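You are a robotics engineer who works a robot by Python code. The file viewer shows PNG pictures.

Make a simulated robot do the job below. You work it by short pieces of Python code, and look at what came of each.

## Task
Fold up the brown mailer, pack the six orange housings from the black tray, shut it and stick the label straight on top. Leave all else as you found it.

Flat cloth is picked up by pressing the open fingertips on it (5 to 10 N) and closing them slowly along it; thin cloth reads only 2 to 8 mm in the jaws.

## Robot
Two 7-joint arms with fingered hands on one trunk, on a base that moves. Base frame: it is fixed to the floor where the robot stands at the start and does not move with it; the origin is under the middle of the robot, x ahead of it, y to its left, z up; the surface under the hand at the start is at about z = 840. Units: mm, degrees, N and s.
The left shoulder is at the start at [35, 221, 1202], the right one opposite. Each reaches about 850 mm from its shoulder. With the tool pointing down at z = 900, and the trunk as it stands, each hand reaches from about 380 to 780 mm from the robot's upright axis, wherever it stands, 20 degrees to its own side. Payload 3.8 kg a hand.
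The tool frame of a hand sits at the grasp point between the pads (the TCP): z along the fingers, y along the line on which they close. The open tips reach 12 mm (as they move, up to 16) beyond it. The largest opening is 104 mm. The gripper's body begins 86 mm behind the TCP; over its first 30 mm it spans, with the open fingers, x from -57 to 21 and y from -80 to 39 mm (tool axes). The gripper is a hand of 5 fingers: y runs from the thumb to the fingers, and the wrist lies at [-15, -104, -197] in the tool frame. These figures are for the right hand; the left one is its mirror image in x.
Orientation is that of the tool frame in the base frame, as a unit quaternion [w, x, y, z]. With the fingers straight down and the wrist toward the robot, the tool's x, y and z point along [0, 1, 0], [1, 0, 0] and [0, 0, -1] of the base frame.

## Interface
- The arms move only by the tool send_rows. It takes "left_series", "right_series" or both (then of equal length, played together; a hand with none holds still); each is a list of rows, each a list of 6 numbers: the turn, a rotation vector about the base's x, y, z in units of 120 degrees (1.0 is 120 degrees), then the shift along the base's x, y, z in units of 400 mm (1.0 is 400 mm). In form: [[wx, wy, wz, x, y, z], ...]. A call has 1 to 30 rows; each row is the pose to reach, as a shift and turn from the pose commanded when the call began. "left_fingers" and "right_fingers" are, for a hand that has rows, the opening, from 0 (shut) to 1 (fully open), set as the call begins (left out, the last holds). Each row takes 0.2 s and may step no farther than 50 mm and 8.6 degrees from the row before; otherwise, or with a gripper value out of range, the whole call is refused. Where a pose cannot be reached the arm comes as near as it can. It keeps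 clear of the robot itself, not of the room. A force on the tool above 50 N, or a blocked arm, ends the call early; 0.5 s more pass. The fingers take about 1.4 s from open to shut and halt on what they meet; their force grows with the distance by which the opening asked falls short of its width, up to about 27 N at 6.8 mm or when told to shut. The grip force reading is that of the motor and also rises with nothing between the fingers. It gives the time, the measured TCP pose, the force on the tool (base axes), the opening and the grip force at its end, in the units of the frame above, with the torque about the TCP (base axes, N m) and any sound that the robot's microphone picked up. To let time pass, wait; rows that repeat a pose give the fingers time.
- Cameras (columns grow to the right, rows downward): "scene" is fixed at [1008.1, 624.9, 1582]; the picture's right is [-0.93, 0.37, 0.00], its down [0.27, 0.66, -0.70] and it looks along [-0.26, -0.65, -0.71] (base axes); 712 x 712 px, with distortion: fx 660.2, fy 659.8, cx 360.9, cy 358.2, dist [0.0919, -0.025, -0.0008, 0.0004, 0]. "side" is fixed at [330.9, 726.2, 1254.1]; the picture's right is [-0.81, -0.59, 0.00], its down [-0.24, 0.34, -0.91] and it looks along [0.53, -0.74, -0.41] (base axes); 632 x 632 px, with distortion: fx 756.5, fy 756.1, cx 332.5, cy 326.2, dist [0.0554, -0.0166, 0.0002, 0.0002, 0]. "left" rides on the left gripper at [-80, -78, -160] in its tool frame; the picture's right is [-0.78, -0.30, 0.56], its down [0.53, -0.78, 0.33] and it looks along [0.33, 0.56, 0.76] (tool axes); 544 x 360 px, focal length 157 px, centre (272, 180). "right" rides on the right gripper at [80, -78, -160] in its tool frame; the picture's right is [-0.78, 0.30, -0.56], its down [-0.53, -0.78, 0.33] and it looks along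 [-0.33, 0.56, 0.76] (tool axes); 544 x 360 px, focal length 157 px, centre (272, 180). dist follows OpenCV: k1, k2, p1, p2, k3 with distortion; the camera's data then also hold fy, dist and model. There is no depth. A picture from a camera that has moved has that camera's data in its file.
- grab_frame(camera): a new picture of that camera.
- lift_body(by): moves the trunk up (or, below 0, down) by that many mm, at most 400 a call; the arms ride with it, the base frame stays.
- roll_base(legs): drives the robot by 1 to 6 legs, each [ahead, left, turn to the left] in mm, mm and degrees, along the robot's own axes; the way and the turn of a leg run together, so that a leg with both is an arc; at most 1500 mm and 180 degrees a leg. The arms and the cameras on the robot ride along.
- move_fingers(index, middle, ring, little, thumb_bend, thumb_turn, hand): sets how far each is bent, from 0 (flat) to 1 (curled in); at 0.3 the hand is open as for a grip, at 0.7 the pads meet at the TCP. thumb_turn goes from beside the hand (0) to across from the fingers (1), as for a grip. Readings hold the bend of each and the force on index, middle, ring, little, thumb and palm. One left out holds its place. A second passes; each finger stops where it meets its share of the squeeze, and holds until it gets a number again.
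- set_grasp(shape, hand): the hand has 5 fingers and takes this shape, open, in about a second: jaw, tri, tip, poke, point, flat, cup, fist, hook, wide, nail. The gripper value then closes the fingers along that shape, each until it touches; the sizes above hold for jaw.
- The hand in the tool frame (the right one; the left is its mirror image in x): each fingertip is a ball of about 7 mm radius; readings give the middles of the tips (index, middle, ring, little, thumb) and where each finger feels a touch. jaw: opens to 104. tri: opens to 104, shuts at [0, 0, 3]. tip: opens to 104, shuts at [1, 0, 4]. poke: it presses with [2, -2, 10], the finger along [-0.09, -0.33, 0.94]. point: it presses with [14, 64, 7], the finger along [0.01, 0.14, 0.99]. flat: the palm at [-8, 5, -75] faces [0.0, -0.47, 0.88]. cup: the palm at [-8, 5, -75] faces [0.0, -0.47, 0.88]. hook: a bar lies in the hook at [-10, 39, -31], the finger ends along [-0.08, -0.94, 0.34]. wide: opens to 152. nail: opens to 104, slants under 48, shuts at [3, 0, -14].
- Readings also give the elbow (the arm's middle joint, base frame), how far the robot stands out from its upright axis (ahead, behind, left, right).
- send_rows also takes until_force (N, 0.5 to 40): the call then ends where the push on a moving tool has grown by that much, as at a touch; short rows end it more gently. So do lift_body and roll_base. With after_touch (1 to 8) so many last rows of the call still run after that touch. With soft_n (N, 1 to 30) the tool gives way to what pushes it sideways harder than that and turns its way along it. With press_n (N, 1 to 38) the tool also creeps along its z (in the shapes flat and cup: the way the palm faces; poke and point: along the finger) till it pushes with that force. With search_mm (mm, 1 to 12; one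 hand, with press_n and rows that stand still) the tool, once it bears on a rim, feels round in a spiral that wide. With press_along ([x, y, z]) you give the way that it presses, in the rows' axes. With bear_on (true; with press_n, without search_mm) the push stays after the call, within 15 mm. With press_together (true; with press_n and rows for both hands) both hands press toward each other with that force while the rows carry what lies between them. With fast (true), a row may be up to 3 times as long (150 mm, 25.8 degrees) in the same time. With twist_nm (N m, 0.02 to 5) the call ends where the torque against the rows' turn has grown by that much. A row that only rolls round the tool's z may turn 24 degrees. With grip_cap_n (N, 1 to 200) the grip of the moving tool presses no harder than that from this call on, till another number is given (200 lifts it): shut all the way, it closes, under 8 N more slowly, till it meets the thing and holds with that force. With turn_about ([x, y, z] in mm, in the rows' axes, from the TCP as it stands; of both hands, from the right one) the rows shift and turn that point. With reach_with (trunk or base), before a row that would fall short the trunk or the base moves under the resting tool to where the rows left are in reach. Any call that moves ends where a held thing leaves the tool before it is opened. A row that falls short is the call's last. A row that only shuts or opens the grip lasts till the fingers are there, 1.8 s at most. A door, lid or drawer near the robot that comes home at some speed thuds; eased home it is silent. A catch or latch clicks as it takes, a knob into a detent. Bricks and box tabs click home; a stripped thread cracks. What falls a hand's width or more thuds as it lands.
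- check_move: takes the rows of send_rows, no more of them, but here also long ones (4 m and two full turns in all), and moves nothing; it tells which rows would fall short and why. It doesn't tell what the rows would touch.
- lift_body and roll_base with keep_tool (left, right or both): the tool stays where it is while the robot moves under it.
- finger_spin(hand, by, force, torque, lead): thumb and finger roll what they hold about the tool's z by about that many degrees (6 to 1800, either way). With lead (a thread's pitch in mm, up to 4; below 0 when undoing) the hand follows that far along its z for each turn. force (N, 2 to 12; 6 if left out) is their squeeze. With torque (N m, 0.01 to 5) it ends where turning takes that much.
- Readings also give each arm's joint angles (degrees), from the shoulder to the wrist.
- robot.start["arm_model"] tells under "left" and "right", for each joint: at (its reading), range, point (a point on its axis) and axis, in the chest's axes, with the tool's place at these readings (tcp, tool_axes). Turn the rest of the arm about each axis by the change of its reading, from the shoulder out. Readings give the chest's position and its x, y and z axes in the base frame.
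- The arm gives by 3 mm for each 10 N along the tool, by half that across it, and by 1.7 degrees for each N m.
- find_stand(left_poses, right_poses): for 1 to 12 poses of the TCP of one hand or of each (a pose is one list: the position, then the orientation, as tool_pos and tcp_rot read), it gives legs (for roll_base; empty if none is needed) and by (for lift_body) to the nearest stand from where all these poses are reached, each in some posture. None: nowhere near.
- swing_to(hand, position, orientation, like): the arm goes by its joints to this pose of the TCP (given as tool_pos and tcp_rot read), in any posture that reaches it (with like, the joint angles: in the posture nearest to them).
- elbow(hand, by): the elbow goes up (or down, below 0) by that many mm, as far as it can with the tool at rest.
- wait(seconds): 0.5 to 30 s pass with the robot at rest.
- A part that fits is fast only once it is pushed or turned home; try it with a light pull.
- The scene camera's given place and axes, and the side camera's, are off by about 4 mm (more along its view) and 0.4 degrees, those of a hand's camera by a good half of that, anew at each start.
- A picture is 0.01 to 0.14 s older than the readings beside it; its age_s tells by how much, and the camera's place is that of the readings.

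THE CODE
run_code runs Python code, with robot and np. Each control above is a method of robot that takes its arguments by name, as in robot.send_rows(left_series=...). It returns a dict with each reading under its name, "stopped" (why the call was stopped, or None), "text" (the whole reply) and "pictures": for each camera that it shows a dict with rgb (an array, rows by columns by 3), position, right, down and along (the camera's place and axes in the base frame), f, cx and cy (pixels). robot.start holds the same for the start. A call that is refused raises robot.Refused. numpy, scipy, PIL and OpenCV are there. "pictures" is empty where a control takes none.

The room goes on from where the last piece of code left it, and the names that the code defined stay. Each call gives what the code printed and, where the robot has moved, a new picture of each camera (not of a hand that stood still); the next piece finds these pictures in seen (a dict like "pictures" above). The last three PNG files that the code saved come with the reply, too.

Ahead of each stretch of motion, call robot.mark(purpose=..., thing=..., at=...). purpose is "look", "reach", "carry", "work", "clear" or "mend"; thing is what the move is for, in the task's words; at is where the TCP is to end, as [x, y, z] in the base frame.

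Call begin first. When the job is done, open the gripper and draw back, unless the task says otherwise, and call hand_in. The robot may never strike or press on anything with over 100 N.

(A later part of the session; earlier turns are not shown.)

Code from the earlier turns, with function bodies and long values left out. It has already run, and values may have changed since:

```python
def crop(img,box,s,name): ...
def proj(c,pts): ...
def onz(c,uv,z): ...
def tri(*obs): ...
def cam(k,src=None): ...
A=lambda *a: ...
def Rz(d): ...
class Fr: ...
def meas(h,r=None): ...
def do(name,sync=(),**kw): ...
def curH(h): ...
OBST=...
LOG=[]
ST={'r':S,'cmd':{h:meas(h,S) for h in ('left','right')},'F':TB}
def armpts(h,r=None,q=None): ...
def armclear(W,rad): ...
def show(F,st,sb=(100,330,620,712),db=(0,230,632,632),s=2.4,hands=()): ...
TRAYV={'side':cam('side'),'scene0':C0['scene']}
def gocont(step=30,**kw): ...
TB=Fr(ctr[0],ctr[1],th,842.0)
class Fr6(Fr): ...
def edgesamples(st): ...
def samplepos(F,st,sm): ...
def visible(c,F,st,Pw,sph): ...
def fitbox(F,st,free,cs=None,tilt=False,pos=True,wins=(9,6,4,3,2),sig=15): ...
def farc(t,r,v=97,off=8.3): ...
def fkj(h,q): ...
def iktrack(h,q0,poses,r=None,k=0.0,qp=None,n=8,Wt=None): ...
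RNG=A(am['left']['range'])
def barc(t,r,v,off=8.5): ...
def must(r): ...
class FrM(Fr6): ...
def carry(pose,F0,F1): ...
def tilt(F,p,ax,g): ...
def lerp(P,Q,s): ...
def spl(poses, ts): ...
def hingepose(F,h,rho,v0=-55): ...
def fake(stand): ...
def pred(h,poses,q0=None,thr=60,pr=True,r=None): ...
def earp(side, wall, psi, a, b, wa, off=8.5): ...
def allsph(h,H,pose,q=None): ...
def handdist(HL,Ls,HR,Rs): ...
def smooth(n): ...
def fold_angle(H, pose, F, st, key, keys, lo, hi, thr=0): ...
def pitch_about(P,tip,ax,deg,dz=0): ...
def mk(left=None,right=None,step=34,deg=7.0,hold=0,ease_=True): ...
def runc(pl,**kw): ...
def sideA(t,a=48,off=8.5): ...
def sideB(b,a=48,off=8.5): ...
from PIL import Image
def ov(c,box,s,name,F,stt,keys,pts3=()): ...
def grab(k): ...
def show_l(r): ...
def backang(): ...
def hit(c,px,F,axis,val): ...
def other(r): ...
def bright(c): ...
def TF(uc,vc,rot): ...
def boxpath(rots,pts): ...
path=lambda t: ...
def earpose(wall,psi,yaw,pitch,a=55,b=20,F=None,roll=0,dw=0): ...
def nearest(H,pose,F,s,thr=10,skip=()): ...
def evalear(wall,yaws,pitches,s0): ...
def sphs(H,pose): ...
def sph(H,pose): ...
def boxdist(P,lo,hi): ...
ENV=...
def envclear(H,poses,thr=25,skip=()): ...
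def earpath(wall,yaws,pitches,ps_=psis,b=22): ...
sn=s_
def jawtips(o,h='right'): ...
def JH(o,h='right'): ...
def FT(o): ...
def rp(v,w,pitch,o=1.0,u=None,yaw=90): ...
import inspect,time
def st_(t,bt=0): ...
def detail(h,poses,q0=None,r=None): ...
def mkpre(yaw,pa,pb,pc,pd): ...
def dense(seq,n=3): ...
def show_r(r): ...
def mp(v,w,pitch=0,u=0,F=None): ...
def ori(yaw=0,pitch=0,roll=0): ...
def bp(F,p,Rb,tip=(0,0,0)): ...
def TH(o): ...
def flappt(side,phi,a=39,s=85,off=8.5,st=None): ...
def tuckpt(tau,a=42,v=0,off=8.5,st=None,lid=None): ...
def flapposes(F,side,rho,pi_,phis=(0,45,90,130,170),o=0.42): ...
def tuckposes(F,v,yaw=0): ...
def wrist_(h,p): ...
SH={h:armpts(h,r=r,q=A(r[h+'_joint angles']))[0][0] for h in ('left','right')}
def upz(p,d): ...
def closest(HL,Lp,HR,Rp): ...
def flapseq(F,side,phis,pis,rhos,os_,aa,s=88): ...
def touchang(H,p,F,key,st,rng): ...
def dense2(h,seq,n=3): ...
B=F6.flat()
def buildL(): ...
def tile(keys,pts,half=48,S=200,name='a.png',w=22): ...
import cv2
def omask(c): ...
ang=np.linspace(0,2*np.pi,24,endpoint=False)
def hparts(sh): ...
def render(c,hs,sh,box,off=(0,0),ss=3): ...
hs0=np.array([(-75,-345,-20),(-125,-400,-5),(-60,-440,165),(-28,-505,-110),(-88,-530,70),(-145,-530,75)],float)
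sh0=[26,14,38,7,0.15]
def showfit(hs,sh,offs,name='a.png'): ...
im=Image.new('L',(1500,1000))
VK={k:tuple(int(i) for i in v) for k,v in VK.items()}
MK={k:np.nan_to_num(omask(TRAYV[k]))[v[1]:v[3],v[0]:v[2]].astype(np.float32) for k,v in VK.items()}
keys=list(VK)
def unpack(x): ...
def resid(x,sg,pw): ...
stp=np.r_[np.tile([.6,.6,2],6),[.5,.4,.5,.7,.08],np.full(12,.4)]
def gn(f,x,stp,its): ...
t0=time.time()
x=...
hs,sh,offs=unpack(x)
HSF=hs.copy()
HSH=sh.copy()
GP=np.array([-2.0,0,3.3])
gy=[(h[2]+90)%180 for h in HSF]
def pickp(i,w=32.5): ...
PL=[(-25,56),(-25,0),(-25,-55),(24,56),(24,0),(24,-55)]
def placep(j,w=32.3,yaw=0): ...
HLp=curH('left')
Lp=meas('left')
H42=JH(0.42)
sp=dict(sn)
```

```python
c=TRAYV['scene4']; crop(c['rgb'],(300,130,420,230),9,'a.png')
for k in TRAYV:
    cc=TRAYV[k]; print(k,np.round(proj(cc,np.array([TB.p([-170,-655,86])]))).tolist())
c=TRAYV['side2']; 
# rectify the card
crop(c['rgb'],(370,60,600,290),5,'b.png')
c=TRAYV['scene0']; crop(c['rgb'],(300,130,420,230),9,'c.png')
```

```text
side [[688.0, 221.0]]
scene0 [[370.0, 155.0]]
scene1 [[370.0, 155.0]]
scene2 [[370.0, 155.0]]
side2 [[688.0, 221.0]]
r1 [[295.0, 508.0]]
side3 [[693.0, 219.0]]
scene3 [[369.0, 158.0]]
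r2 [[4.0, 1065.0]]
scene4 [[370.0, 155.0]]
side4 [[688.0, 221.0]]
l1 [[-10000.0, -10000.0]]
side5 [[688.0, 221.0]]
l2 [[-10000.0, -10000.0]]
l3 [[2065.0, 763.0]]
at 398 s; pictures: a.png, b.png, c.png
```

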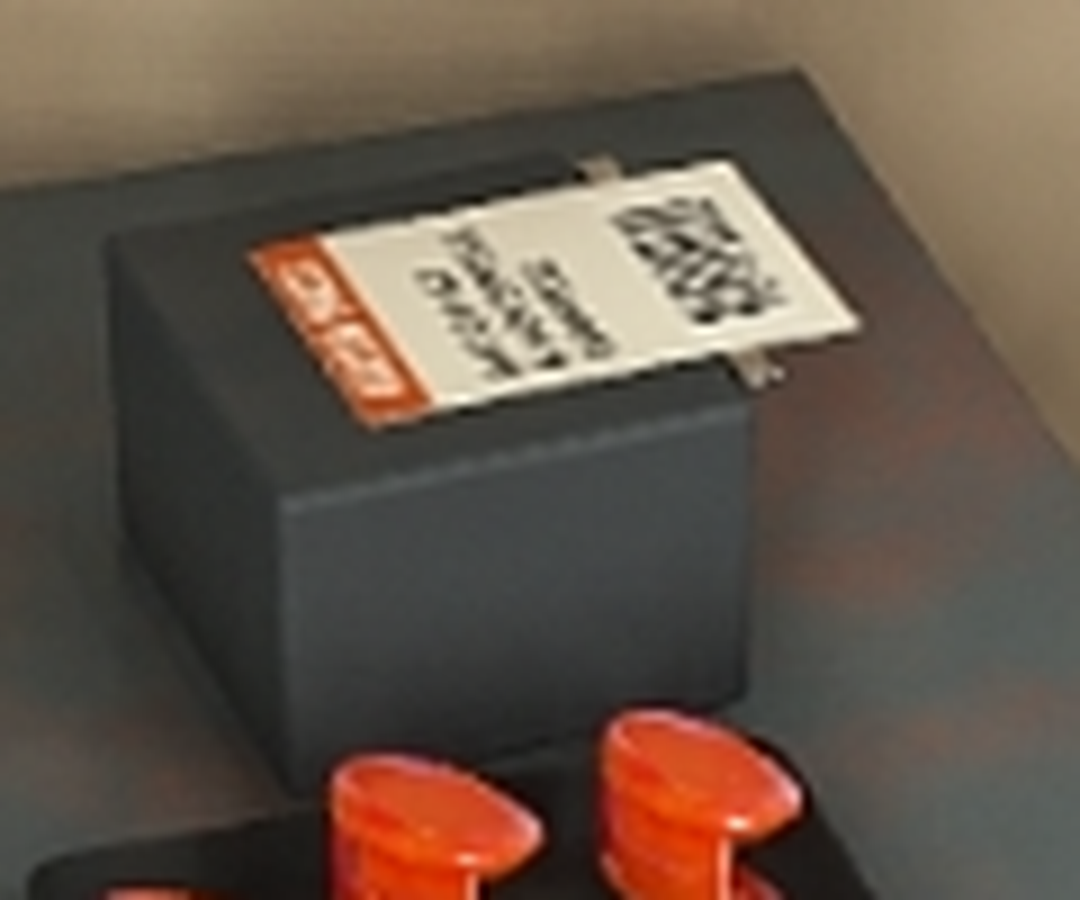

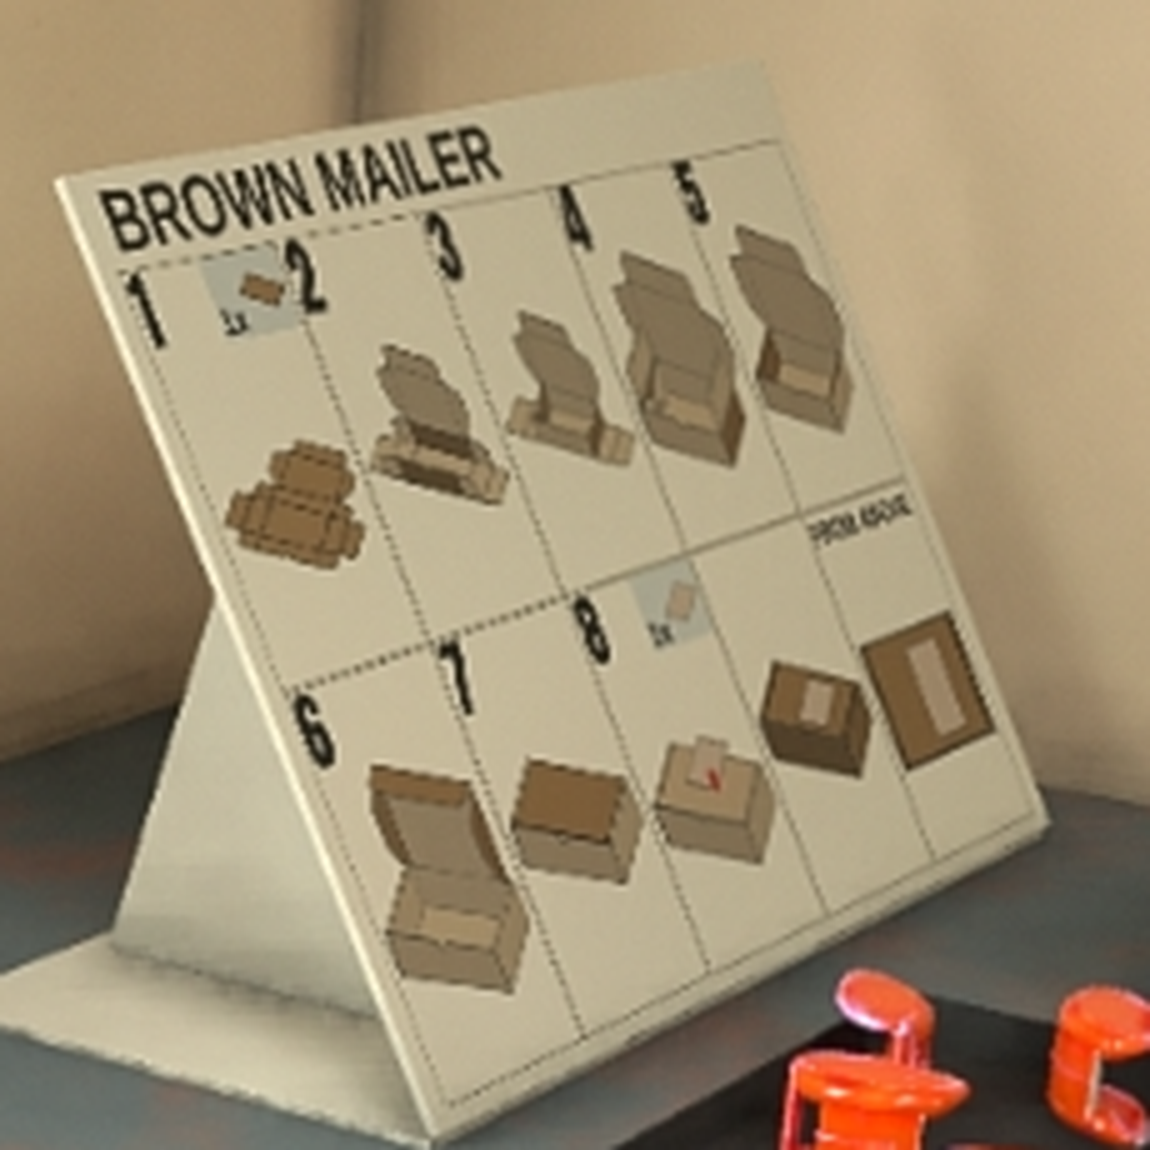

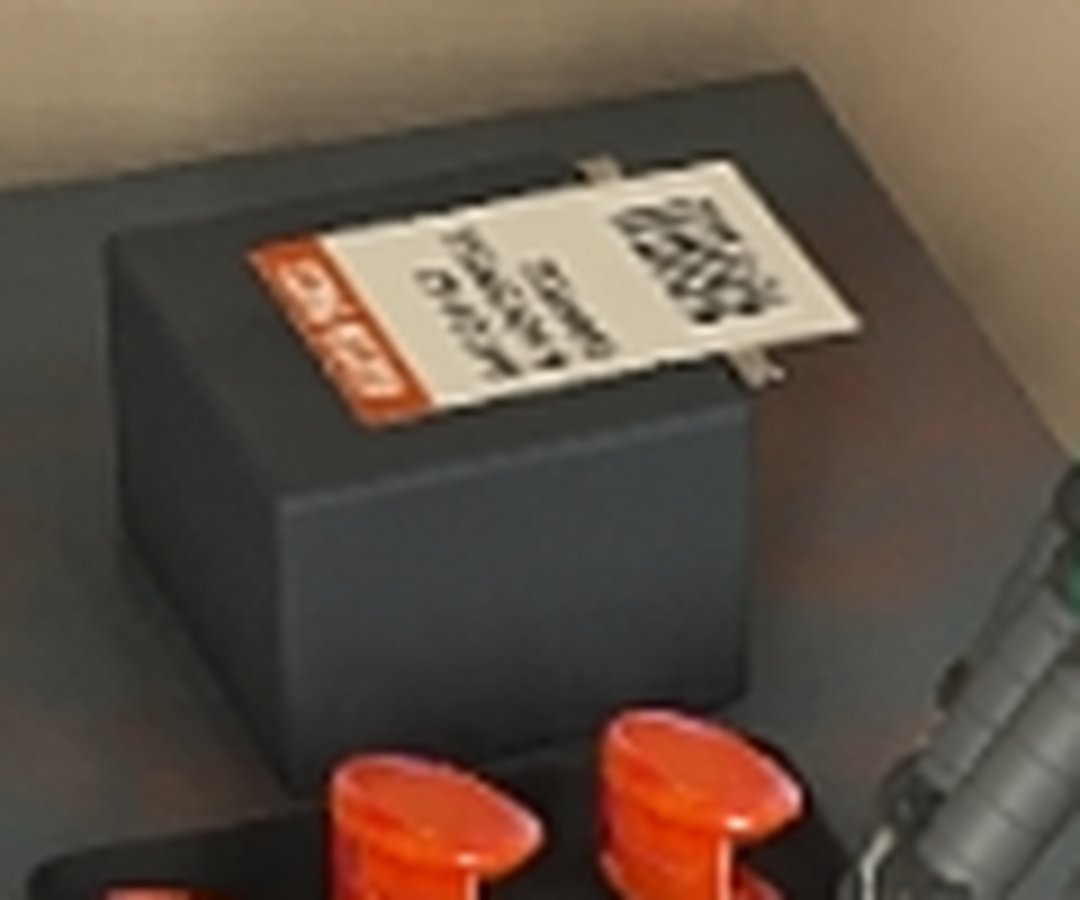

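```python
c=TRAYV['scene4']
def px9(x,y): return (300+x/9-0.5,130+y/9-0.5)
def hitT(c,px,w): return TB.inv(onz(c,px,842+w)) 
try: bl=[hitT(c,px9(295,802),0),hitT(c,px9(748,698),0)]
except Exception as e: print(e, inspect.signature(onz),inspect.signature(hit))
print('block foot',np.round(bl,1).tolist())
for w in (80,85,90,95): print(w,np.round([hitT(c,px9(283,499),w)[:2],hitT(c,px9(750,398),w)[:2],hitT(c,px9(103,240),w)[:2]],1).tolist())
LC=[px9(245,251),px9(372,429),px9(864,327),px9(726,158)]
for w in (86,92):
    Q=np.array([hitT(c,p,w)[:2] for p in LC]); print(w,np.round(Q,1).tolist(),np.round(np.linalg.norm(Q-np.roll(Q,1,0),axis=1),1),np.round([hitT(c,px9(790,380),w)[:2],hitT(c,px9(612,155),w)[:2]],1).tolist())
Hm=cv2.getPerspectiveTransform(np.float32([(862,648),(950,611),(997,729),(908,771)]),np.float32([(78,120),(78,-120),(-78,-120),(-78,120)]))
print(np.round(cv2.perspectiveTransform(np.float32([[(906,648),(932,638),(968,725),(942,737)]]),Hm)[0]).tolist())
def family(h,pose,q0,r=None,n=14,stp=8):
    r=r or ST['r']; q=iktrack(h,q0,[pose],r=r)[-1]; out=[q]
    for sgn in (1,-1):
        qq=q.copy(); prev=None
        for i in range(n):
            J=fkj(h,qq)[2]; nv=np.linalg.svd(J)[2][-1]
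            nv=nv*(sgn*np.sign(nv[2]) if prev is None else np.sign(nv@prev)); prev=nv
            qq=iktrack(h,qq+nv*stp*2,[pose],r=r)[-1]
            out=out+[qq] if sgn>0 else [qq]+out
    return out
def score(h,q,r=None,skip=()):
    cl={k:v for k,v in armclear(*armpts(h,r=r or ST['r'],q=q)).items() if k not in skip}; k=min(cl,key=cl.get)
    return round(float(np.minimum(q-RNG[:,0],RNG[:,1]-q).min())),cl[k],k
q0=ST['r']['right_joint angles']
for nm,p in (('H4',pickp(3)),('H6',pickp(5)),('lab',bp(TB,[-215,-655,88],ori(0,68),GP))):
    print(nm)
    for q in family('right',p,q0,n=8)[::2]: print('   ',np.round(q).astype(int).tolist(),score('right',q),np.round(TB.inv(armpts('right',r=ST['r'],q=q)[0][5])).tolist())
```

```text
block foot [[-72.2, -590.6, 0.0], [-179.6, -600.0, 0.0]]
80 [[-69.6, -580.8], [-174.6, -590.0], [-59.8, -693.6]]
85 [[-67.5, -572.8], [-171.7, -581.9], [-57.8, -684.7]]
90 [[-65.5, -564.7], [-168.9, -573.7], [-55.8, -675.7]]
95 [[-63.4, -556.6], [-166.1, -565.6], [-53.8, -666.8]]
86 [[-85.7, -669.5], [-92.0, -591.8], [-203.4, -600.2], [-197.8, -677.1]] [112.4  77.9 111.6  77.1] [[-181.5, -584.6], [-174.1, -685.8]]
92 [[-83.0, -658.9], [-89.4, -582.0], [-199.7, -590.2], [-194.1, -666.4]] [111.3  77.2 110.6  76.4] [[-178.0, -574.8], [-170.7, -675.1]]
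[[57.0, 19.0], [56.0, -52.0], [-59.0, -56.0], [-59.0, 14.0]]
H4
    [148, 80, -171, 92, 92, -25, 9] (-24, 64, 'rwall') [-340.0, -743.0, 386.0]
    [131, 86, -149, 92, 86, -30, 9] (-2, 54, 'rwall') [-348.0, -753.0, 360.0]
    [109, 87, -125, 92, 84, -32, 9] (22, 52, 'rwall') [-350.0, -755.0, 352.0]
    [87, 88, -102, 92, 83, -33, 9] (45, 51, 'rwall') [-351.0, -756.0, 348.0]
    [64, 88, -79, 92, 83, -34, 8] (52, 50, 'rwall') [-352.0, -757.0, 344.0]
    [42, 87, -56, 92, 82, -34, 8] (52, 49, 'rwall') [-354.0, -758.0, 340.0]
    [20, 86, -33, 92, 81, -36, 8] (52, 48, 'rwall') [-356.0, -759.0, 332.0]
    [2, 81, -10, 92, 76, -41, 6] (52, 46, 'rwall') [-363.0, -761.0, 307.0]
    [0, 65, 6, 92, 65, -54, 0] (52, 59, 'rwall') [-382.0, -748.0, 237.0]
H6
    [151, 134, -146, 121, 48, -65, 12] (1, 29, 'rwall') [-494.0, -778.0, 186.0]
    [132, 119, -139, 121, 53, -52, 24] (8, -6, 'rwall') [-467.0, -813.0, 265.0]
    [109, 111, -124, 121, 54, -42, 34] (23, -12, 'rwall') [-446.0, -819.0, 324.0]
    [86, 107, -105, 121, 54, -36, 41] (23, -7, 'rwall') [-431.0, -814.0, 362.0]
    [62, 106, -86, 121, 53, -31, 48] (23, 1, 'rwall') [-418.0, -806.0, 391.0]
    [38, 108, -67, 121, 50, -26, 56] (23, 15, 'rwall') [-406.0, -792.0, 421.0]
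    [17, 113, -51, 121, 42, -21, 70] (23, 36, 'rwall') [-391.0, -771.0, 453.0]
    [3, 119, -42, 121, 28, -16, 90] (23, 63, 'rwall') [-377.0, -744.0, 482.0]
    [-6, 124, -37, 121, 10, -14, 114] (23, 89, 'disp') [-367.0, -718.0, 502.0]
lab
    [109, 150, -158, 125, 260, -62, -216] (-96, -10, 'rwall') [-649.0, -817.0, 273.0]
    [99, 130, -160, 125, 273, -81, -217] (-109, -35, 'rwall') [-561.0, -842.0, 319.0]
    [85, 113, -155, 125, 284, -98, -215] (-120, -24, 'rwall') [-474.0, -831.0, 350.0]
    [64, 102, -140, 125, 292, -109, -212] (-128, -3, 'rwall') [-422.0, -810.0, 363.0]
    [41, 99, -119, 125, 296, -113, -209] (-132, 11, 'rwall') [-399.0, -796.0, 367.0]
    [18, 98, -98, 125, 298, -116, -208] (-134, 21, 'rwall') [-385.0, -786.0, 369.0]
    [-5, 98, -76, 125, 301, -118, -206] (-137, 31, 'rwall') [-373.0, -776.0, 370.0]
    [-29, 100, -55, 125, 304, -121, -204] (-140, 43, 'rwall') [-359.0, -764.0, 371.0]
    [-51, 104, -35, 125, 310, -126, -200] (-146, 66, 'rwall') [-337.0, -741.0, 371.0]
at 398 s; pictures: none, as the robot has not moved
```

```python
LABC=np.array([hitT(c,p,75)[:2] for p in LC]); print(np.round(LABC,1).tolist())
def simseq(h,segs,r,q0):
    q=A(q0).astype(float); out=[]
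    for nm,poses in segs:
        qs=iktrack(h,q,poses,r=r); sc=[score(h,x,r=r,skip=('table','tray','parts','card')) for x in qs]; q=qs[-1]
        m=min(s[0] for s in sc); cmin=min(sc,key=lambda s:s[1]); d=max(np.linalg.norm(wrist_(h,p)-armpts(h,r=r,q=q)[0][0]) for p in poses)
        out.append('%s m%d c%d%s d%d'%(nm,m,cmin[1],cmin[2][0],d))
    return out,q
def labp(pitch=68,yaw=4,back=0): return bp(TB,[-195-back,-657,75],ori(yaw,pitch),GP)
def rsegs(F):
    pl_=lambda j,w: bp(F,[PL[j][0],PL[j][1],w],ori(0),GP)
    S=[]
    for i,j in ((0,0),(2,2),(3,3),(5,5)): S.append(('H%d'%(i+1),[pickp(i,100),pickp(i),pickp(i,110),pl_(j,110),pl_(j,32),pl_(j,110)]))
    S.append(('fl',flapposes(F,'R',60,20)))
    S.append(('lab',[bp(TB,[-230,-450,200],ori(10,45),GP),labp(back=60),labp()]))
    S.append(('app',[bp(TB,[-230,-450,200],ori(10,60),GP),bp(F,[-45,-18,85],ori(0,58),GP)]))
    return S
t0=time.time()
for st_d in [(-722.6,-399.6,38),(-730,-330,20),(-730,-290,20),(-730,-290,5),(-780,-290,10),(-820,-290,5)]:
    rr,f_,g_=fake(st_d); o,_=simseq('right',rsegs(B),rr,ST['r']['right_joint angles'])
    shl=armpts('left',r=rr,q=A(ST['r']['left_joint angles']))[0][0]
    print(st_d,o,'Ltuck',[int(np.linalg.norm(wrist_('left',p)-shl)) for p in tuckposes(B,0)],round(time.time()-t0))
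```

```text
[[-90.5, -688.9], [-96.9, -609.9], [-210.2, -618.4], [-204.5, -696.6]]
(-722.6, -399.6, 38) ['H1 m36 c134d d558', 'H3 m38 c102d d549', 'H4 m34 c39r d583', 'H6 m18 c-14r d530', 'fl m53 c90d d523', 'lab m-18 c26r d363', 'app m-11 c34r d453'] Ltuck [623, 582, 577, 558, 488] 1
(-730, -330, 20) ['H1 m27 c147d d613', 'H3 m31 c102d d610', 'H4 m17 c87d d600', 'H6 m33 c22r d558', 'fl m55 c119d d573', 'lab m-9 c9r d402', 'app m-4 c14r d462'] Ltuck [557, 519, 513, 496, 433] 1
(-730, -290, 20) ['H1 m29 c149d d609', 'H3 m28 c102d d612', 'H4 m29 c87d d571', 'H6 m35 c52r d535', 'fl m54 c122d d565', 'lab m-9 c48r d420', 'app m-4 c49r d437'] Ltuck [558, 521, 516, 499, 440] 2
(-730, -290, 5) ['H1 m-166 c188d d663', 'H3 m10 c106d d663', 'H4 m-21 c87d d623', 'H6 m-77 c89d d590', 'fl m-38 c174d d620', 'lab m-123 c124r d439', 'app m-120 c221c d480'] Ltuck [500, 463, 458, 442, 387] 2
(-780, -290, 10) ['H1 m-554 c-52r d693', 'H3 m-1106 c-45r d694', 'H4 m-1126 c87d d642', 'H6 m-1148 c89d d613', 'fl m-1060 c-62c d650', 'lab m-986 c124r d461', 'app m-997 c219c d497'] Ltuck [570, 533, 528, 511, 451] 3
(-820, -290, 5) ['H1 m-2556 c31c d751', 'H3 m-4729 c-65c d752', 'H4 m-6777 c-62r d690', 'H6 m-11656 c89d d666', 'fl m-12416 c-10c d707', 'lab m-12316 c126r d498', 'app m-12316 c210c d540'] Ltuck [590, 553, 548, 531, 470] 4
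at 398 s; pictures: none, as the robot has not moved
```

```python
STD=(-729,-295,23)
rr,f_,g_=fake(STD)
o,qe=simseq('right',rsegs(B)[:5],rr,ST['r']['right_joint angles']); print(o)
for nm,p in (('lab68',labp()),('lab68 y-15',labp(68,-15)),('lab55',labp(55))):
    q=iktrack('right',qe,[bp(TB,[-230,-450,200],ori(10,45),GP),labp(back=60),p],r=rr)[-1]
    print(nm,[(np.round(x).astype(int).tolist(),score('right',x,r=rr,skip=('table',))) for x in family('right',p,q,r=rr,n=6)[::3]])
# left hand: release and park
kA=bp(B,[44,84,147],ori(0,20,-57),TH(.5)); kB=bp(B,[32,122,150],ori(0,24,-55),TH(.5)); kC=bp(B,[5,160,165],ori(0,27,-45),TH(.5))
sp=dict(sn); HL5=JH(0.5,'left')
for p,a_ in ((kA,135),(kB,90),(kC,90)): sp['flL']=a_; print(nearest(HL5,p,B,sp,thr=15))
r0=ST['r']
for pk in [(-270,60,200,0,20,-15),(-300,60,170,0,25,-20),(-330,30,170,0,20,-10),(-250,90,150,-10,25,-25)]:
    Ppost=bp(TB,pk[:3],ori(*pk[3:])); Ppre=g_(Ppost)
    ql=iktrack('left',r0['left_joint angles'],[kA,kB,kC,Ppre],r=r0)
    sweepc=[score('left',ql[-1],r=fake(tuple(np.array((-722.6,-399.6,38))*(1-t)+np.array(STD)*t))[0]) for t in (0,.5,1)]
    Rs=[bp(B,[PL[j][0],PL[j][1],w],ori(0),GP) for j in (0,3) for w in (32,112)]
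    qrs=iktrack('right',r0['right_joint angles'],Rs,r=rr); ST['r']=rr
    ds=[]
    for p,q in zip(Rs,qrs):
        W1,r1=allsph('left',HL5,Ppost,ql[-1]); W2,r2=allsph('right',H42,p,q); ds.append(int((np.linalg.norm(W1[:,None]-W2[None],axis=2)-r1[:,None]-r2[None]).min()))
    ST['r']=r0
    print(pk,'pre in box',np.round(B.inv(Ppre[0])).tolist(),[score('left',q) for q in ql[2:]],sweepc,ds,nearest(HL5,Ppost,B,sp,thr=50),nearest(HL5,Ppre,B,sp,thr=50))
```

```text
['H1 m31 c142d d598', 'H3 m30 c102d d601', 'H4 m33 c87d d563', 'H6 m33 c50r d526', 'fl m56 c120d d555']
lab68 [([93, 106, -150, 107, -83, -78, 161], (-3, 35, 'rwall')), ([58, 98, -122, 107, -75, -87, 163], (9, 45, 'rwall')), ([23, 97, -90, 107, -72, -91, 164], (8, 53, 'rwall')), ([-13, 98, -58, 108, -68, -95, 166], (6, 62, 'rwall')), ([-47, 106, -30, 108, -59, -104, 170], (2, 88, 'rwall'))]
lab68 y-15 [([95, 95, -155, 115, -58, -96, 145], (-8, 50, 'rwall')), ([61, 92, -122, 115, -55, -99, 147], (16, 55, 'rwall')), ([26, 92, -88, 115, -54, -100, 148], (15, 57, 'rwall')), ([-8, 93, -55, 115, -53, -101, 149], (14, 60, 'rwall')), ([-43, 96, -22, 115, -50, -104, 151], (11, 68, 'rwall'))]
lab55 [([94, 120, -139, 116, -83, -51, 156], (8, 31, 'rwall')), ([59, 109, -116, 116, -73, -67, 160], (12, 37, 'rwall')), ([23, 106, -87, 116, -67, -76, 164], (8, 52, 'rwall')), ([-14, 110, -59, 116, -60, -86, 169], (3, 78, 'rwall')), ([-47, 124, -39, 116, -46, -100, 179], (-7, 124, 'rwall'))]
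{'indexM-lid': 11.6, 'indexD-lid': 12.4, 'indexM-flL': 11.6, 'indexD-flL': 12.4, 'thumbD-flL': 1.8}
{'thumbD-flL': 5.6}
{}
(-270, 60, 200, 0, 20, -15) pre in box [-156.0, 230.0, 200.0] [(33, 55, 'board3'), (-7, 84, 'board3')] [(-7, 85, 'board3'), (-7, 66, 'board3'), (-7, 70, 'board3')] [27, 37, 10, 16] {} {}
(-300, 60, 170, 0, 25, -20) pre in box [-186.0, 233.0, 170.0] [(33, 55, 'board3'), (8, 69, 'board3')] [(8, 70, 'board3'), (8, 36, 'board3'), (8, 18, 'board3')] [34, 46, 17, 48] {'wrist-board3': 46.6, 'motor-board3': 24.4} {}
(-330, 30, 170, 0, 20, -10) pre in box [-219.0, 206.0, 170.0] [(33, 55, 'board3'), (-3, 126, 'board3')] [(-3, 126, 'board3'), (-3, 92, 'board3'), (-3, 70, 'board3')] [-4, 16, 16, 47] {} {}
(-250, 90, 150, -10, 25, -25) pre in box [-133.0, 258.0, 150.0] [(33, 55, 'board3'), (12, -24, 'board3')] [(12, -24, 'board3'), (12, -33, 'board3'), (12, 11, 'board3')] [78, 85, 49, 74] {'motor-board3': 30.8} {'palm-board3': 35.6, 'wrist-board3': -2.0, 'motor-board3': -18.0}
at 398 s; pictures: none, as the robot has not moved
```

```python
Rs=[bp(B,[PL[j][0],PL[j][1],w],ori(0),GP) for j in (0,3) for w in (32,112)]
qrs=iktrack('right',r0['right_joint angles'],Rs,r=rr); ST['r']=rr
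RW=[allsph('right',H42,p,q) for p,q in zip(Rs,qrs)]; ST['r']=r0
fks=[fake(tuple(np.array((-722.6,-399.6,38))*(1-t)+np.array(STD)*t)) for t in (0,.33,.66,1)]
qC=iktrack('left',r0['left_joint angles'],[kA,kB,kC],r=r0)[-1]; res=[]
for u_ in (-220,-170,-120):
  for v_ in (90,130,170):
    for w_ in (160,210):
      for o_ in ((5,25,-35),(20,25,-15),(20,35,-35)):
        Ppost=bp(TB,(u_,v_,w_),ori(*o_)); Ppre=g_(Ppost)
        ql=iktrack('left',qC,[lerp(kC,Ppre,.5),Ppre],r=r0)
        sc=[score('left',q) for q in ql]+[score('left',ql[-1],r=f[0]) for f in fks]
        ST['r']=rr; W1,r1=allsph('left',HL5,Ppost,ql[-1]); ST['r']=r0
        d=min(int((np.linalg.norm(W1[:,None]-W2[None],axis=2)-r1[:,None]-r2[None]).min()) for W2,r2 in RW)
        res.append((min(min(s[1] for s in sc),d,3*min(s[0] for s in sc)),(u_,v_,w_),o_,min(s[0] for s in sc),min(s[1] for s in sc),d,np.round(B.inv(Ppre[0])).tolist(),int(np.linalg.norm(Ppre[0]-kC[0]))))
for x_ in sorted(res,key=lambda x:-x[0])[:12]: print(x_)
```

```text
(34, (-120, 90, 210), (5, 25, -35), 13, 34, 40, [-4.0, 245.0, 210.0], 88)
(28, (-220, 130, 210), (20, 25, -15), 12, 53, 28, [-99.0, 295.0, 210.0], 183)
(21, (-220, 90, 210), (20, 25, -15), 17, 70, 21, [-103.0, 255.0, 210.0], 163)
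(21, (-120, 130, 210), (5, 25, -35), 11, 21, 69, [0.0, 285.0, 210.0], 121)
(19, (-220, 90, 210), (20, 35, -35), 32, 19, 19, [-103.0, 255.0, 210.0], 163)
(17, (-170, 90, 210), (5, 25, -35), 14, 17, 43, [-54.0, 250.0, 210.0], 121)
(15, (-220, 170, 210), (20, 25, -15), 5, 36, 51, [-96.0, 334.0, 210.0], 210)
(15, (-120, 170, 210), (5, 25, -35), 9, 15, 104, [4.0, 325.0, 210.0], 158)
(14, (-220, 90, 210), (5, 25, -35), 12, 14, 29, [-103.0, 255.0, 210.0], 163)
(14, (-170, 130, 210), (20, 25, -15), 9, 60, 14, [-50.0, 290.0, 210.0], 147)
(12, (-170, 130, 210), (20, 35, -35), 48, 12, 24, [-50.0, 290.0, 210.0], 147)
(11, (-120, 90, 160), (5, 25, -35), 22, 11, 12, [-4.0, 245.0, 160.0], 83)
at 398 s; pictures: none, as the robot has not moved
```

```python
res=[]
for u_ in (-130,-100,-70):
  for v_ in (90,115):
    for w_ in (210,240):
      for o_ in ((5,25,-35),(5,35,-35),(15,30,-25),(15,35,-45),(0,35,-50)):
        Ppost=bp(TB,(u_,v_,w_),ori(*o_)); Ppre=g_(Ppost)
        ql=iktrack('left',qC,[lerp(kC,Ppre,.5),Ppre],r=r0)
        sc=[score('left',q) for q in ql]+[score('left',ql[-1],r=f[0]) for f in fks]
        ST['r']=rr; W1,r1=allsph('left',HL5,Ppost,ql[-1]); ST['r']=r0
        d=min(int((np.linalg.norm(W1[:,None]-W2[None],axis=2)-r1[:,None]-r2[None]).min()) for W2,r2 in RW)
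        res.append((min(min(s[1] for s in sc),d,3*min(s[0] for s in sc)),(u_,v_,w_),o_,min(s[0] for s in sc),min(s[1] for s in sc),d,np.round(B.inv(Ppre[0])).tolist(),int(np.linalg.norm(Ppre[0]-kC[0])),int(np.linalg.norm(wrist_('left',Ppre)-SH['left']))))
for x_ in sorted(res,key=lambda x:-x[0])[:10]: print(x_)
```

```text
(48, (-70, 115, 240), (5, 35, -35), 28, 48, 50, [48.0, 265.0, 240.0], 112, 569)
(38, (-130, 115, 240), (15, 30, -25), 20, 62, 38, [-11.0, 271.0, 240.0], 125, 501)
(37, (-70, 115, 240), (15, 35, -45), 41, 37, 44, [48.0, 265.0, 240.0], 112, 552)
(36, (-130, 90, 240), (5, 35, -35), 37, 36, 43, [-14.0, 246.0, 240.0], 107, 504)
(36, (-100, 90, 210), (5, 25, -35), 12, 47, 38, [16.0, 243.0, 210.0], 79, 558)
(36, (-70, 115, 240), (15, 30, -25), 12, 73, 37, [48.0, 265.0, 240.0], 112, 556)
(35, (-100, 90, 240), (5, 35, -35), 35, 48, 35, [16.0, 243.0, 240.0], 96, 531)
(35, (-100, 115, 240), (15, 30, -25), 17, 70, 35, [19.0, 268.0, 240.0], 115, 528)
(35, (-70, 90, 240), (5, 35, -35), 31, 54, 35, [46.0, 240.0, 240.0], 92, 559)
(34, (-100, 115, 240), (5, 35, -35), 31, 34, 49, [19.0, 268.0, 240.0], 115, 542)
at 398 s; pictures: none, as the robot has not moved
```

```python
Lpost=bp(TB,(-85,105,240),ori(5,33,-35)); Lpre=g_(Lpost)
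seq=[kA,kB,kC,Lpre]
pl=mk(left=seq,step=[12,18,26,30],deg=6)
print([min(list(nearest(HL5,p,B,sp,thr=30).items())+[('',30)],key=lambda x:x[1]) for p in pl['left'][4:]])
robot.mark(purpose='clear',thing='brown mailer, left lid flap',at=Lpre[0].round().tolist())
r=runc(pl,left_fingers=0.5,grip_cap_n=200,quiet=True); show_r(r); print(r['left_joint angles'],score('left',A(r['left_joint angles'])))
s=dict(sn); s['flL']=92
F6,s2=fitbox(B,s,['lid','flL','tuck'])
B=F6.flat(); sn.update(s2); print(TB.inv(B.o),B.th-TB.th)
a,b=show(B,sn,sb=(330,170,650,500),db=(300,130,632,500),s=2.5)
c=cam('right'); ov(c,(250,20,500,220),4,'d.png',B,sn,['flL','lid'])
```

```text
[('thumbD-flL', -2.0), ('thumbD-flL', 15.4), ('', 30), ('', 30), ('', 30), ('', 30), ('', 30), ('', 30)]
None F [-1.4, -3.5, 15.3] ff [14.5, 5.8, 2.0, 0.5, 25.8, 0.0] gap 11.9 LF [0.0, -0.9, 0.5] []
[[-9.7, -107.9, 21.8], [5.1, -107.8, 23.2], [20.6, -107.5, 24.9], [-5.6, -126.3, 23.5]]
[109.4, 32.2, -124.1, 64.6, 28.8, 5.1, 119.8] (23, 53, 'board3')
Fr6([618.6, 75.6, 842.0, 15.7, 0.0, 0.0]) {'lid': 2.6, 'flL': 90.3, 'tuck': 1.6} med 0.45 n 466
[-143.31  -96.44    0.  ] 20.485812388162806
at 401 s; pictures: scene, left, side, a.png, b.png, d.png
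```

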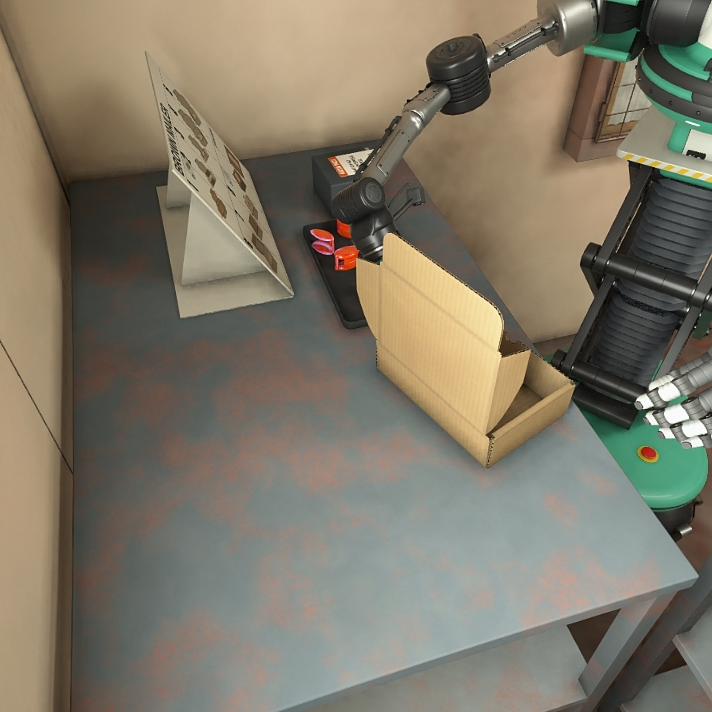

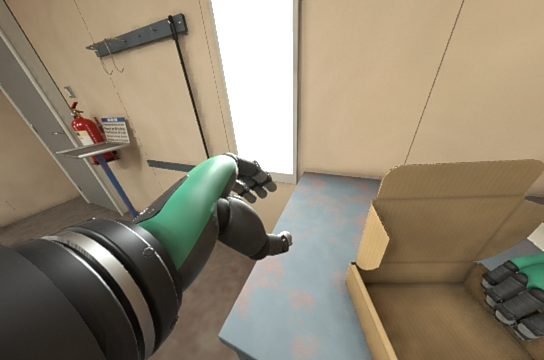

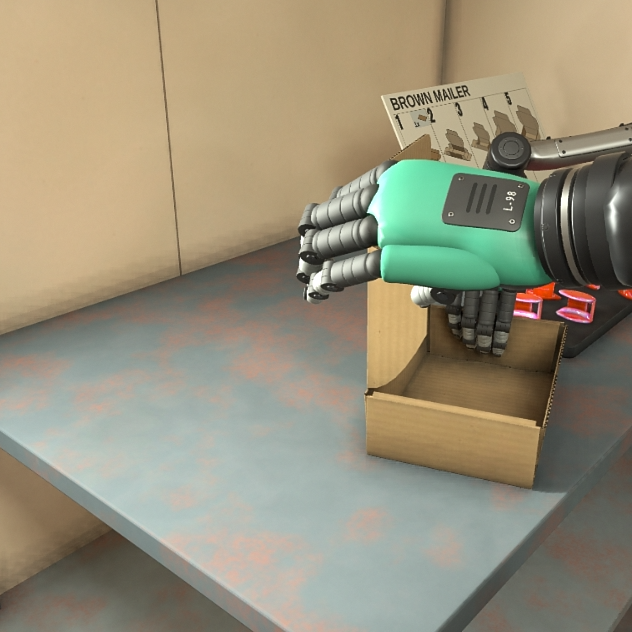

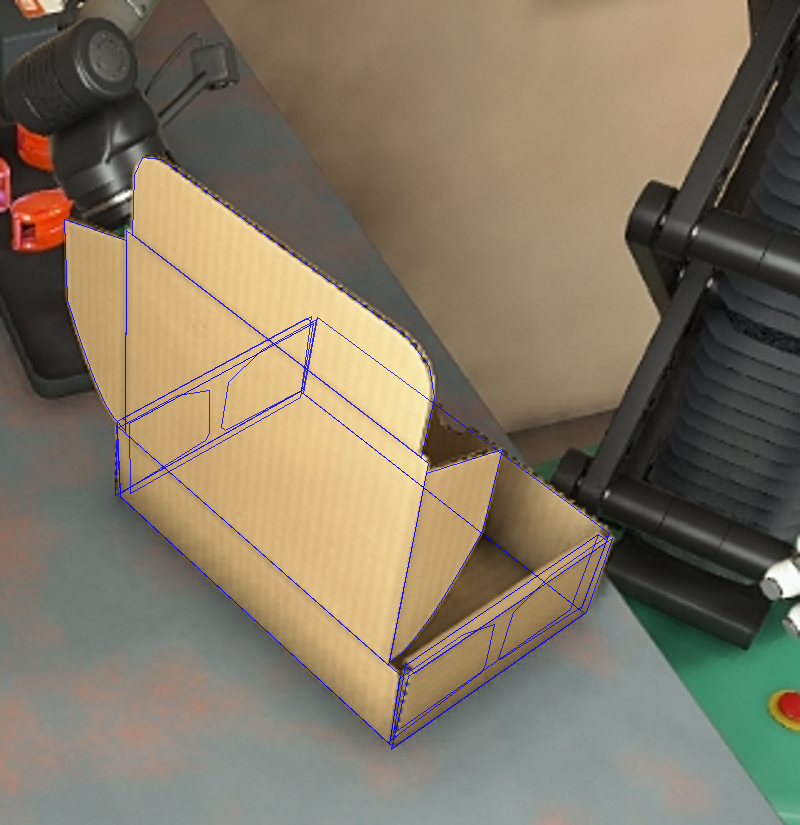

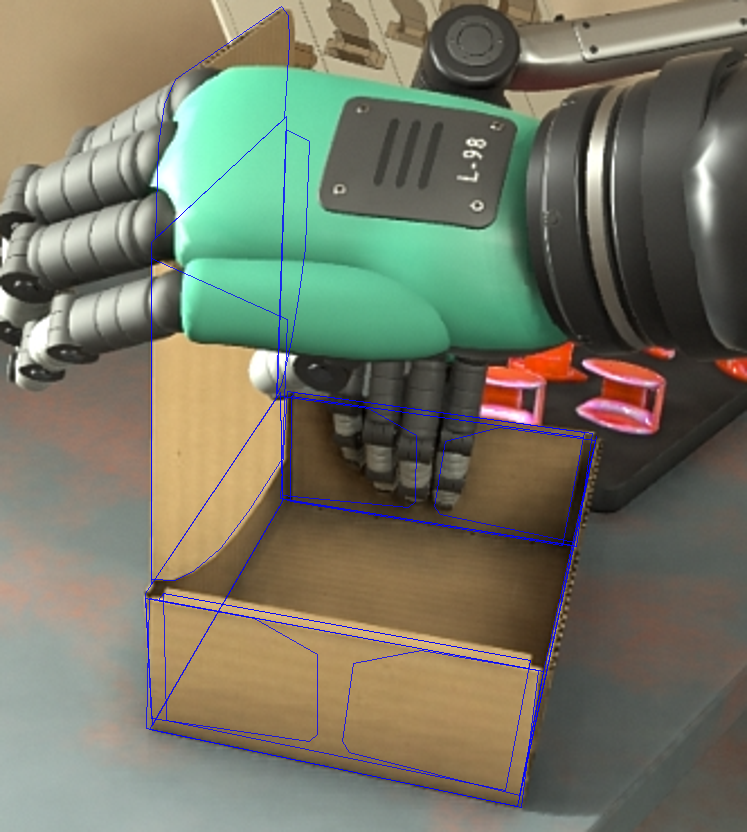

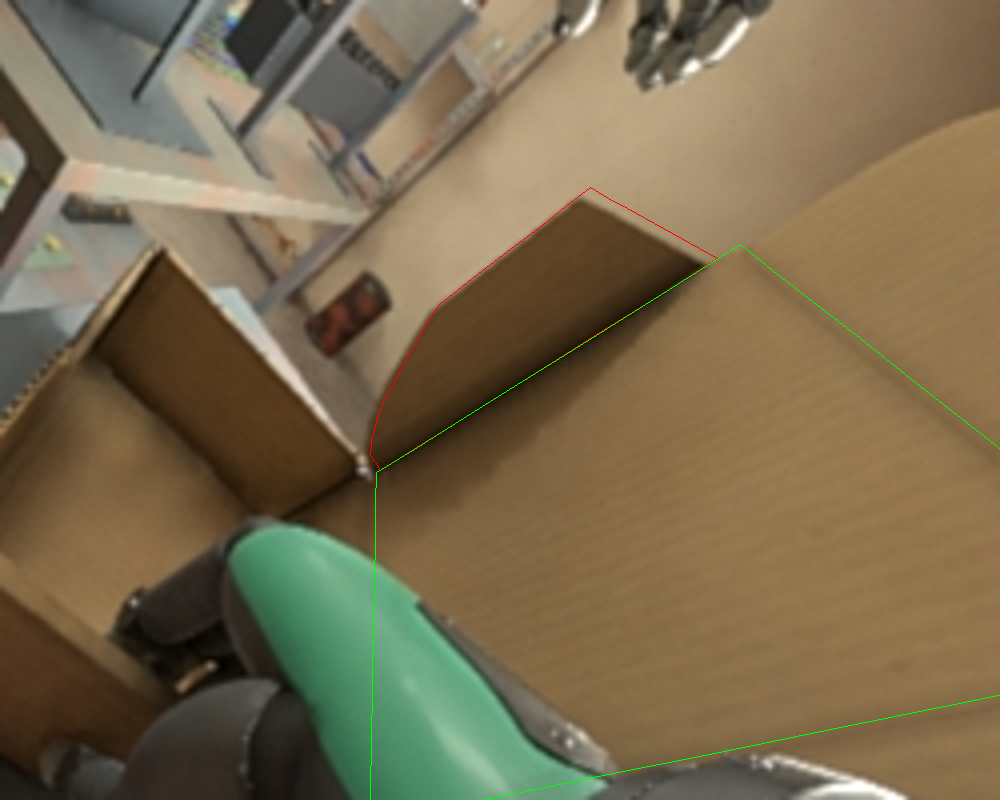

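```python
import types
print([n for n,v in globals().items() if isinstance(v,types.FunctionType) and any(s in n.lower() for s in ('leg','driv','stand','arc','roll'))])
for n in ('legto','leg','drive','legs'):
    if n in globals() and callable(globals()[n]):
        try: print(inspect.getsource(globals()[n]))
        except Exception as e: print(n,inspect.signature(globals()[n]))
prev=None
for e in LOG:
    x_=e.get('robot x, y, heading')
    if x_ is not None and (prev is None or np.abs(A(x_)-A(prev)).max()>3): print(e['clock'],x_,np.round(TB.inv([x_[0],x_[1],842])[:2]),round(x_[2]-TB.th,1),e['stopped']); prev=x_
Rpre=g_(pickp(0,115)); Rc=meas('right')
seq=[upz(Rc,10),upz(Rc,70),Rpre]
pl=mk(right=seq,step=[8,24,28],deg=6)
print([min(list(nearest(H42,p,B,sn,thr=30).items())+[('',30)],key=lambda x:x[1]) for p in pl['right']])
q=pred('right',seq,thr=100)
for t in (0,.25,.5,.75,1):
    fk=fake(tuple(np.array((-722.6,-399.6,38))*(1-t)+np.array(STD)*t)); p=fk[1](Rpre)
    print(t,np.round(TB.inv(p[0])),score('right',q,r=fk[0]),nearest(H42,p,B,sn,thr=30),score('left',A(ST['r']['left_joint angles']),r=fk[0]))
```

```text
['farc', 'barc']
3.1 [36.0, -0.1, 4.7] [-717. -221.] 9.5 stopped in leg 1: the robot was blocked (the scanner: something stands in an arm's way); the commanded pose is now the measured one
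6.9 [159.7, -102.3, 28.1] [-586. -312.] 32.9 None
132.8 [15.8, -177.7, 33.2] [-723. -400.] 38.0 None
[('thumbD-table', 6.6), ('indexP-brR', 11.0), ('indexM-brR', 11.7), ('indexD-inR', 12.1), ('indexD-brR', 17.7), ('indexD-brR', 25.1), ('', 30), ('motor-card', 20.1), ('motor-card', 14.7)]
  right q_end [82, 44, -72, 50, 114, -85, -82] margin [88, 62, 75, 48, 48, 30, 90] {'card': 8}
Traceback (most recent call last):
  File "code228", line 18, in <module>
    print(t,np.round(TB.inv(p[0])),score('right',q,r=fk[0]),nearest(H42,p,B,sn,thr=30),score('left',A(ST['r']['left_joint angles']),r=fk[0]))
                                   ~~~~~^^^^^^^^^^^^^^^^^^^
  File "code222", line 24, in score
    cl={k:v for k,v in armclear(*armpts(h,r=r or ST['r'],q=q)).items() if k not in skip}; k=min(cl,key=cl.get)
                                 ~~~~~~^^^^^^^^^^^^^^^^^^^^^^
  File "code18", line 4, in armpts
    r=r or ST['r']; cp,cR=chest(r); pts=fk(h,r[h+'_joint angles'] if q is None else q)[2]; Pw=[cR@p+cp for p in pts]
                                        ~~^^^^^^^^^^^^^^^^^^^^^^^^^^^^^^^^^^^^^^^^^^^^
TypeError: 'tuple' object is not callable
at 401 s; pictures: none, as the robot has not moved
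```

```python
import linecache
L_=linecache.getlines('code11'); i=[k for k,l in enumerate(L_) if l.startswith('def fk(')][0]; exec(''.join(L_[i:i+7]))
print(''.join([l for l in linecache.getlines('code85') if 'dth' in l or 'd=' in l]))
print(OBST['card'],ENV['card'])
# the card leans back: true face
c=TRAYV['side2']; 
CARD=[hitT(c,(370+435/5,60+1145/5),0),hitT(c,(370+1050/5,60+830/5),0)]; print(np.round(CARD))
OBST.pop('card'); ENV.pop('card')
for i,(w0,w1) in enumerate(((0,60),(60,120),(120,180),(180,240),(240,305))):
    OBST['card%d'%i]=((52+w0*0.5,-800,w0),(260,-383,w1)); ENV['card%d'%i]=([52+w0*0.5,-800,w0],[260,-383,w1])
top_=tri([TRAYV['side2'],TRAYV['scene4']],[(370+57/5,60+182/5),(146,52)]) if False else None
Rpre=g_(pickp(0,115)); seq=[upz(Rc,10),upz(Rc,70),Rpre]
q=pred('right',seq,thr=100)
for t in (0,.25,.5,.75,1):
    f3=fake(tuple(np.array((-722.6,-399.6,38))*(1-t)+np.array(STD)*t)); p=f3[1](Rpre)
    print(t,np.round(TB.inv(p[0])),score('right',q,r=f3[0]),nearest(H42,p,B,sn,thr=30),score('left',A(ST['r']['left_joint angles']),r=f3[0]))
P_=np.array([TB.p([52+w*0.5,-383,w]) for w in (0,100,200,300)]); ov(TRAYV['side2'],(340,60,600,300),3.5,'a.png',B,sn,[],pts3=P_); ov(TRAYV['scene4'],(120,30,330,330),3,'b.png',B,sn,[],pts3=P_)
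```

```text
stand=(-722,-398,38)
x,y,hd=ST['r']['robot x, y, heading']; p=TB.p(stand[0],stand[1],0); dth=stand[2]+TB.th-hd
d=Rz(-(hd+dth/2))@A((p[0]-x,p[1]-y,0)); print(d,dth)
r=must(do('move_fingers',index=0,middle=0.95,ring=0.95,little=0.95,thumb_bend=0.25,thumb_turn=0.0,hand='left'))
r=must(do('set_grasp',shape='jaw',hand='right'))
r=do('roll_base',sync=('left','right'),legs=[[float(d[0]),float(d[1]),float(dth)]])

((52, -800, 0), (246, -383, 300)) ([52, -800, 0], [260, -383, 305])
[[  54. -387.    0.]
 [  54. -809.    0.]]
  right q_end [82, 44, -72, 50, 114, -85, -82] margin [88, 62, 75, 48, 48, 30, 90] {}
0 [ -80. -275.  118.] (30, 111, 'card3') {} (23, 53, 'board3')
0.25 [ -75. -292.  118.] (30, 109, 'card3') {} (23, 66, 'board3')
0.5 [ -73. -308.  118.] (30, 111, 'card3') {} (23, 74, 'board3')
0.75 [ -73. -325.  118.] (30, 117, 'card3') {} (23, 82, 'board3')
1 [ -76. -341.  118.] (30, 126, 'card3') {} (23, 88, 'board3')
at 401 s; pictures: a.png, b.png
```

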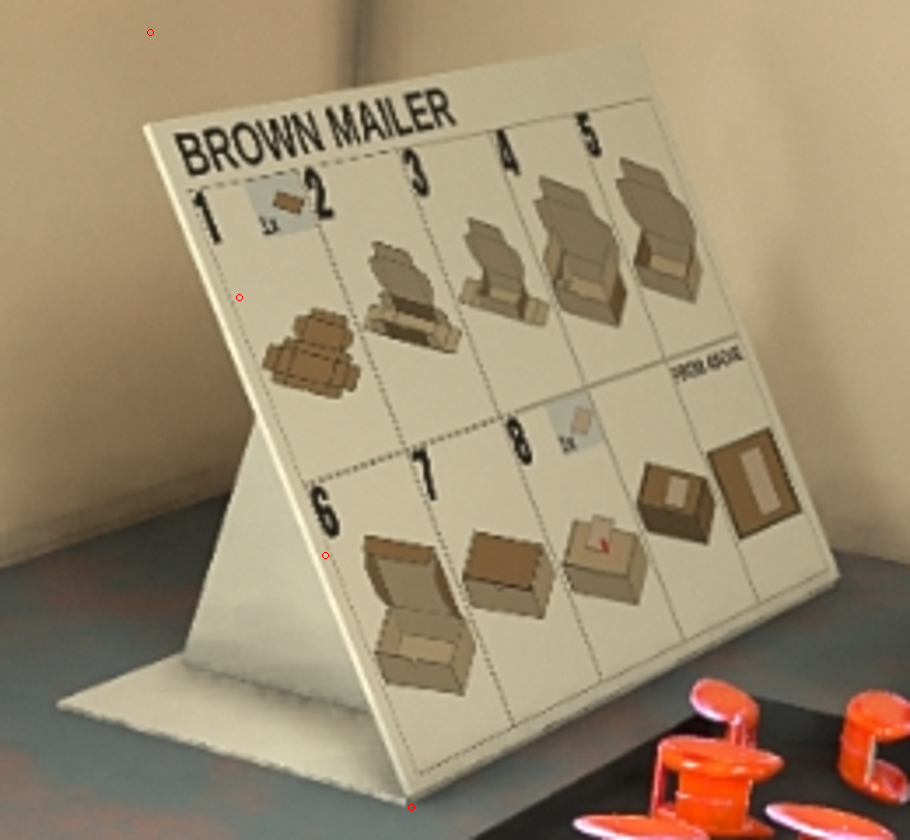

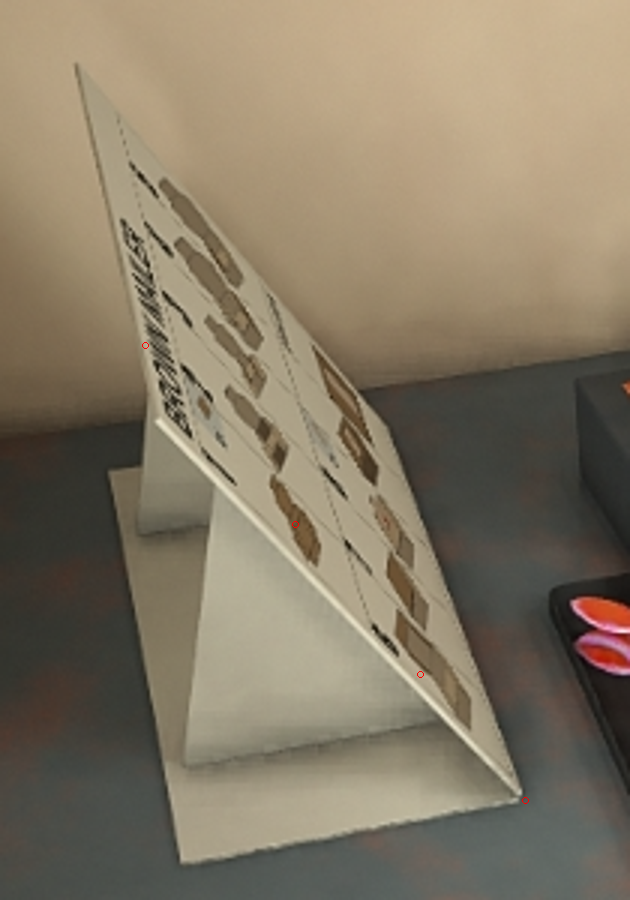

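```python
robot.mark(purpose='reach',thing='orange housing 1',at=pickp(0)[0].round().tolist())
seq=[upz(Rc,8),upz(Rc,70),Rpre]
r=must(runc(mk(right=seq,step=[6,24,28],deg=6),right_fingers=0.42,quiet=True))
x,y,hd=ST['r']['robot x, y, heading']; p=TB.p(STD[0],STD[1],0); dth=STD[2]+TB.th-hd
d=Rz(-(hd+dth/2))@A((p[0]-x,p[1]-y,0)); print(d,dth)
r=do('roll_base',sync=('left','right'),legs=[[float(d[0]),float(d[1]),float(dth)]])
x_=r['robot x, y, heading']; print(r['stopped'],TB.inv([x_[0],x_[1],842]),x_[2]-TB.th)
print(np.round(TB.inv(meas('right')[0])),np.round(TB.inv(meas('left')[0])),r['right_joint angles'],r['left_joint angles'])
SH={h:armpts(h,r=r,q=A(r[h+'_joint angles']))[0][0] for h in ('left','right')}
F6,s2=fitbox(B,sn,['lid','flL','front','back'])
B=F6.flat(); sn.update(s2); print(TB.inv(B.o),B.th-TB.th)
c=cam('right'); t=np.array(Image.fromarray(c['rgb']).resize((1632,1080),Image.BICUBIC)); m=cv2.resize(render(c,HSF,HSH,(0,0,544,360)),(1632,1080))
cs,_=cv2.findContours((m>.5).astype(np.uint8),cv2.RETR_LIST,cv2.CHAIN_APPROX_NONE); cv2.drawContours(t,cs,-1,(0,255,0),1); Image.fromarray(t[300:,300:1300]).save('c.png')
```

```text
[47.32 93.39  0.  ] -15.03434375969919
None [-726.73 -299.      0.  ] 23.034343759699187
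[ -77. -342.  119.] [-82. 104. 237.] [81.8, 45.0, -71.9, 52.4, 113.7, -84.5, -80.2] [109.4, 32.2, -124.0, 64.6, 28.7, 5.0, 119.7]
Fr6([619.0, 76.3, 842.0, 15.9, 0.0, 0.0]) {'lid': 2.5, 'flL': 90.8, 'front': 86.7, 'back': 86.2} med 0.44 n 407
[-142.95  -95.63    0.  ] 20.73976016137497
at 406 s; pictures: scene, right, left, side, c.png
```

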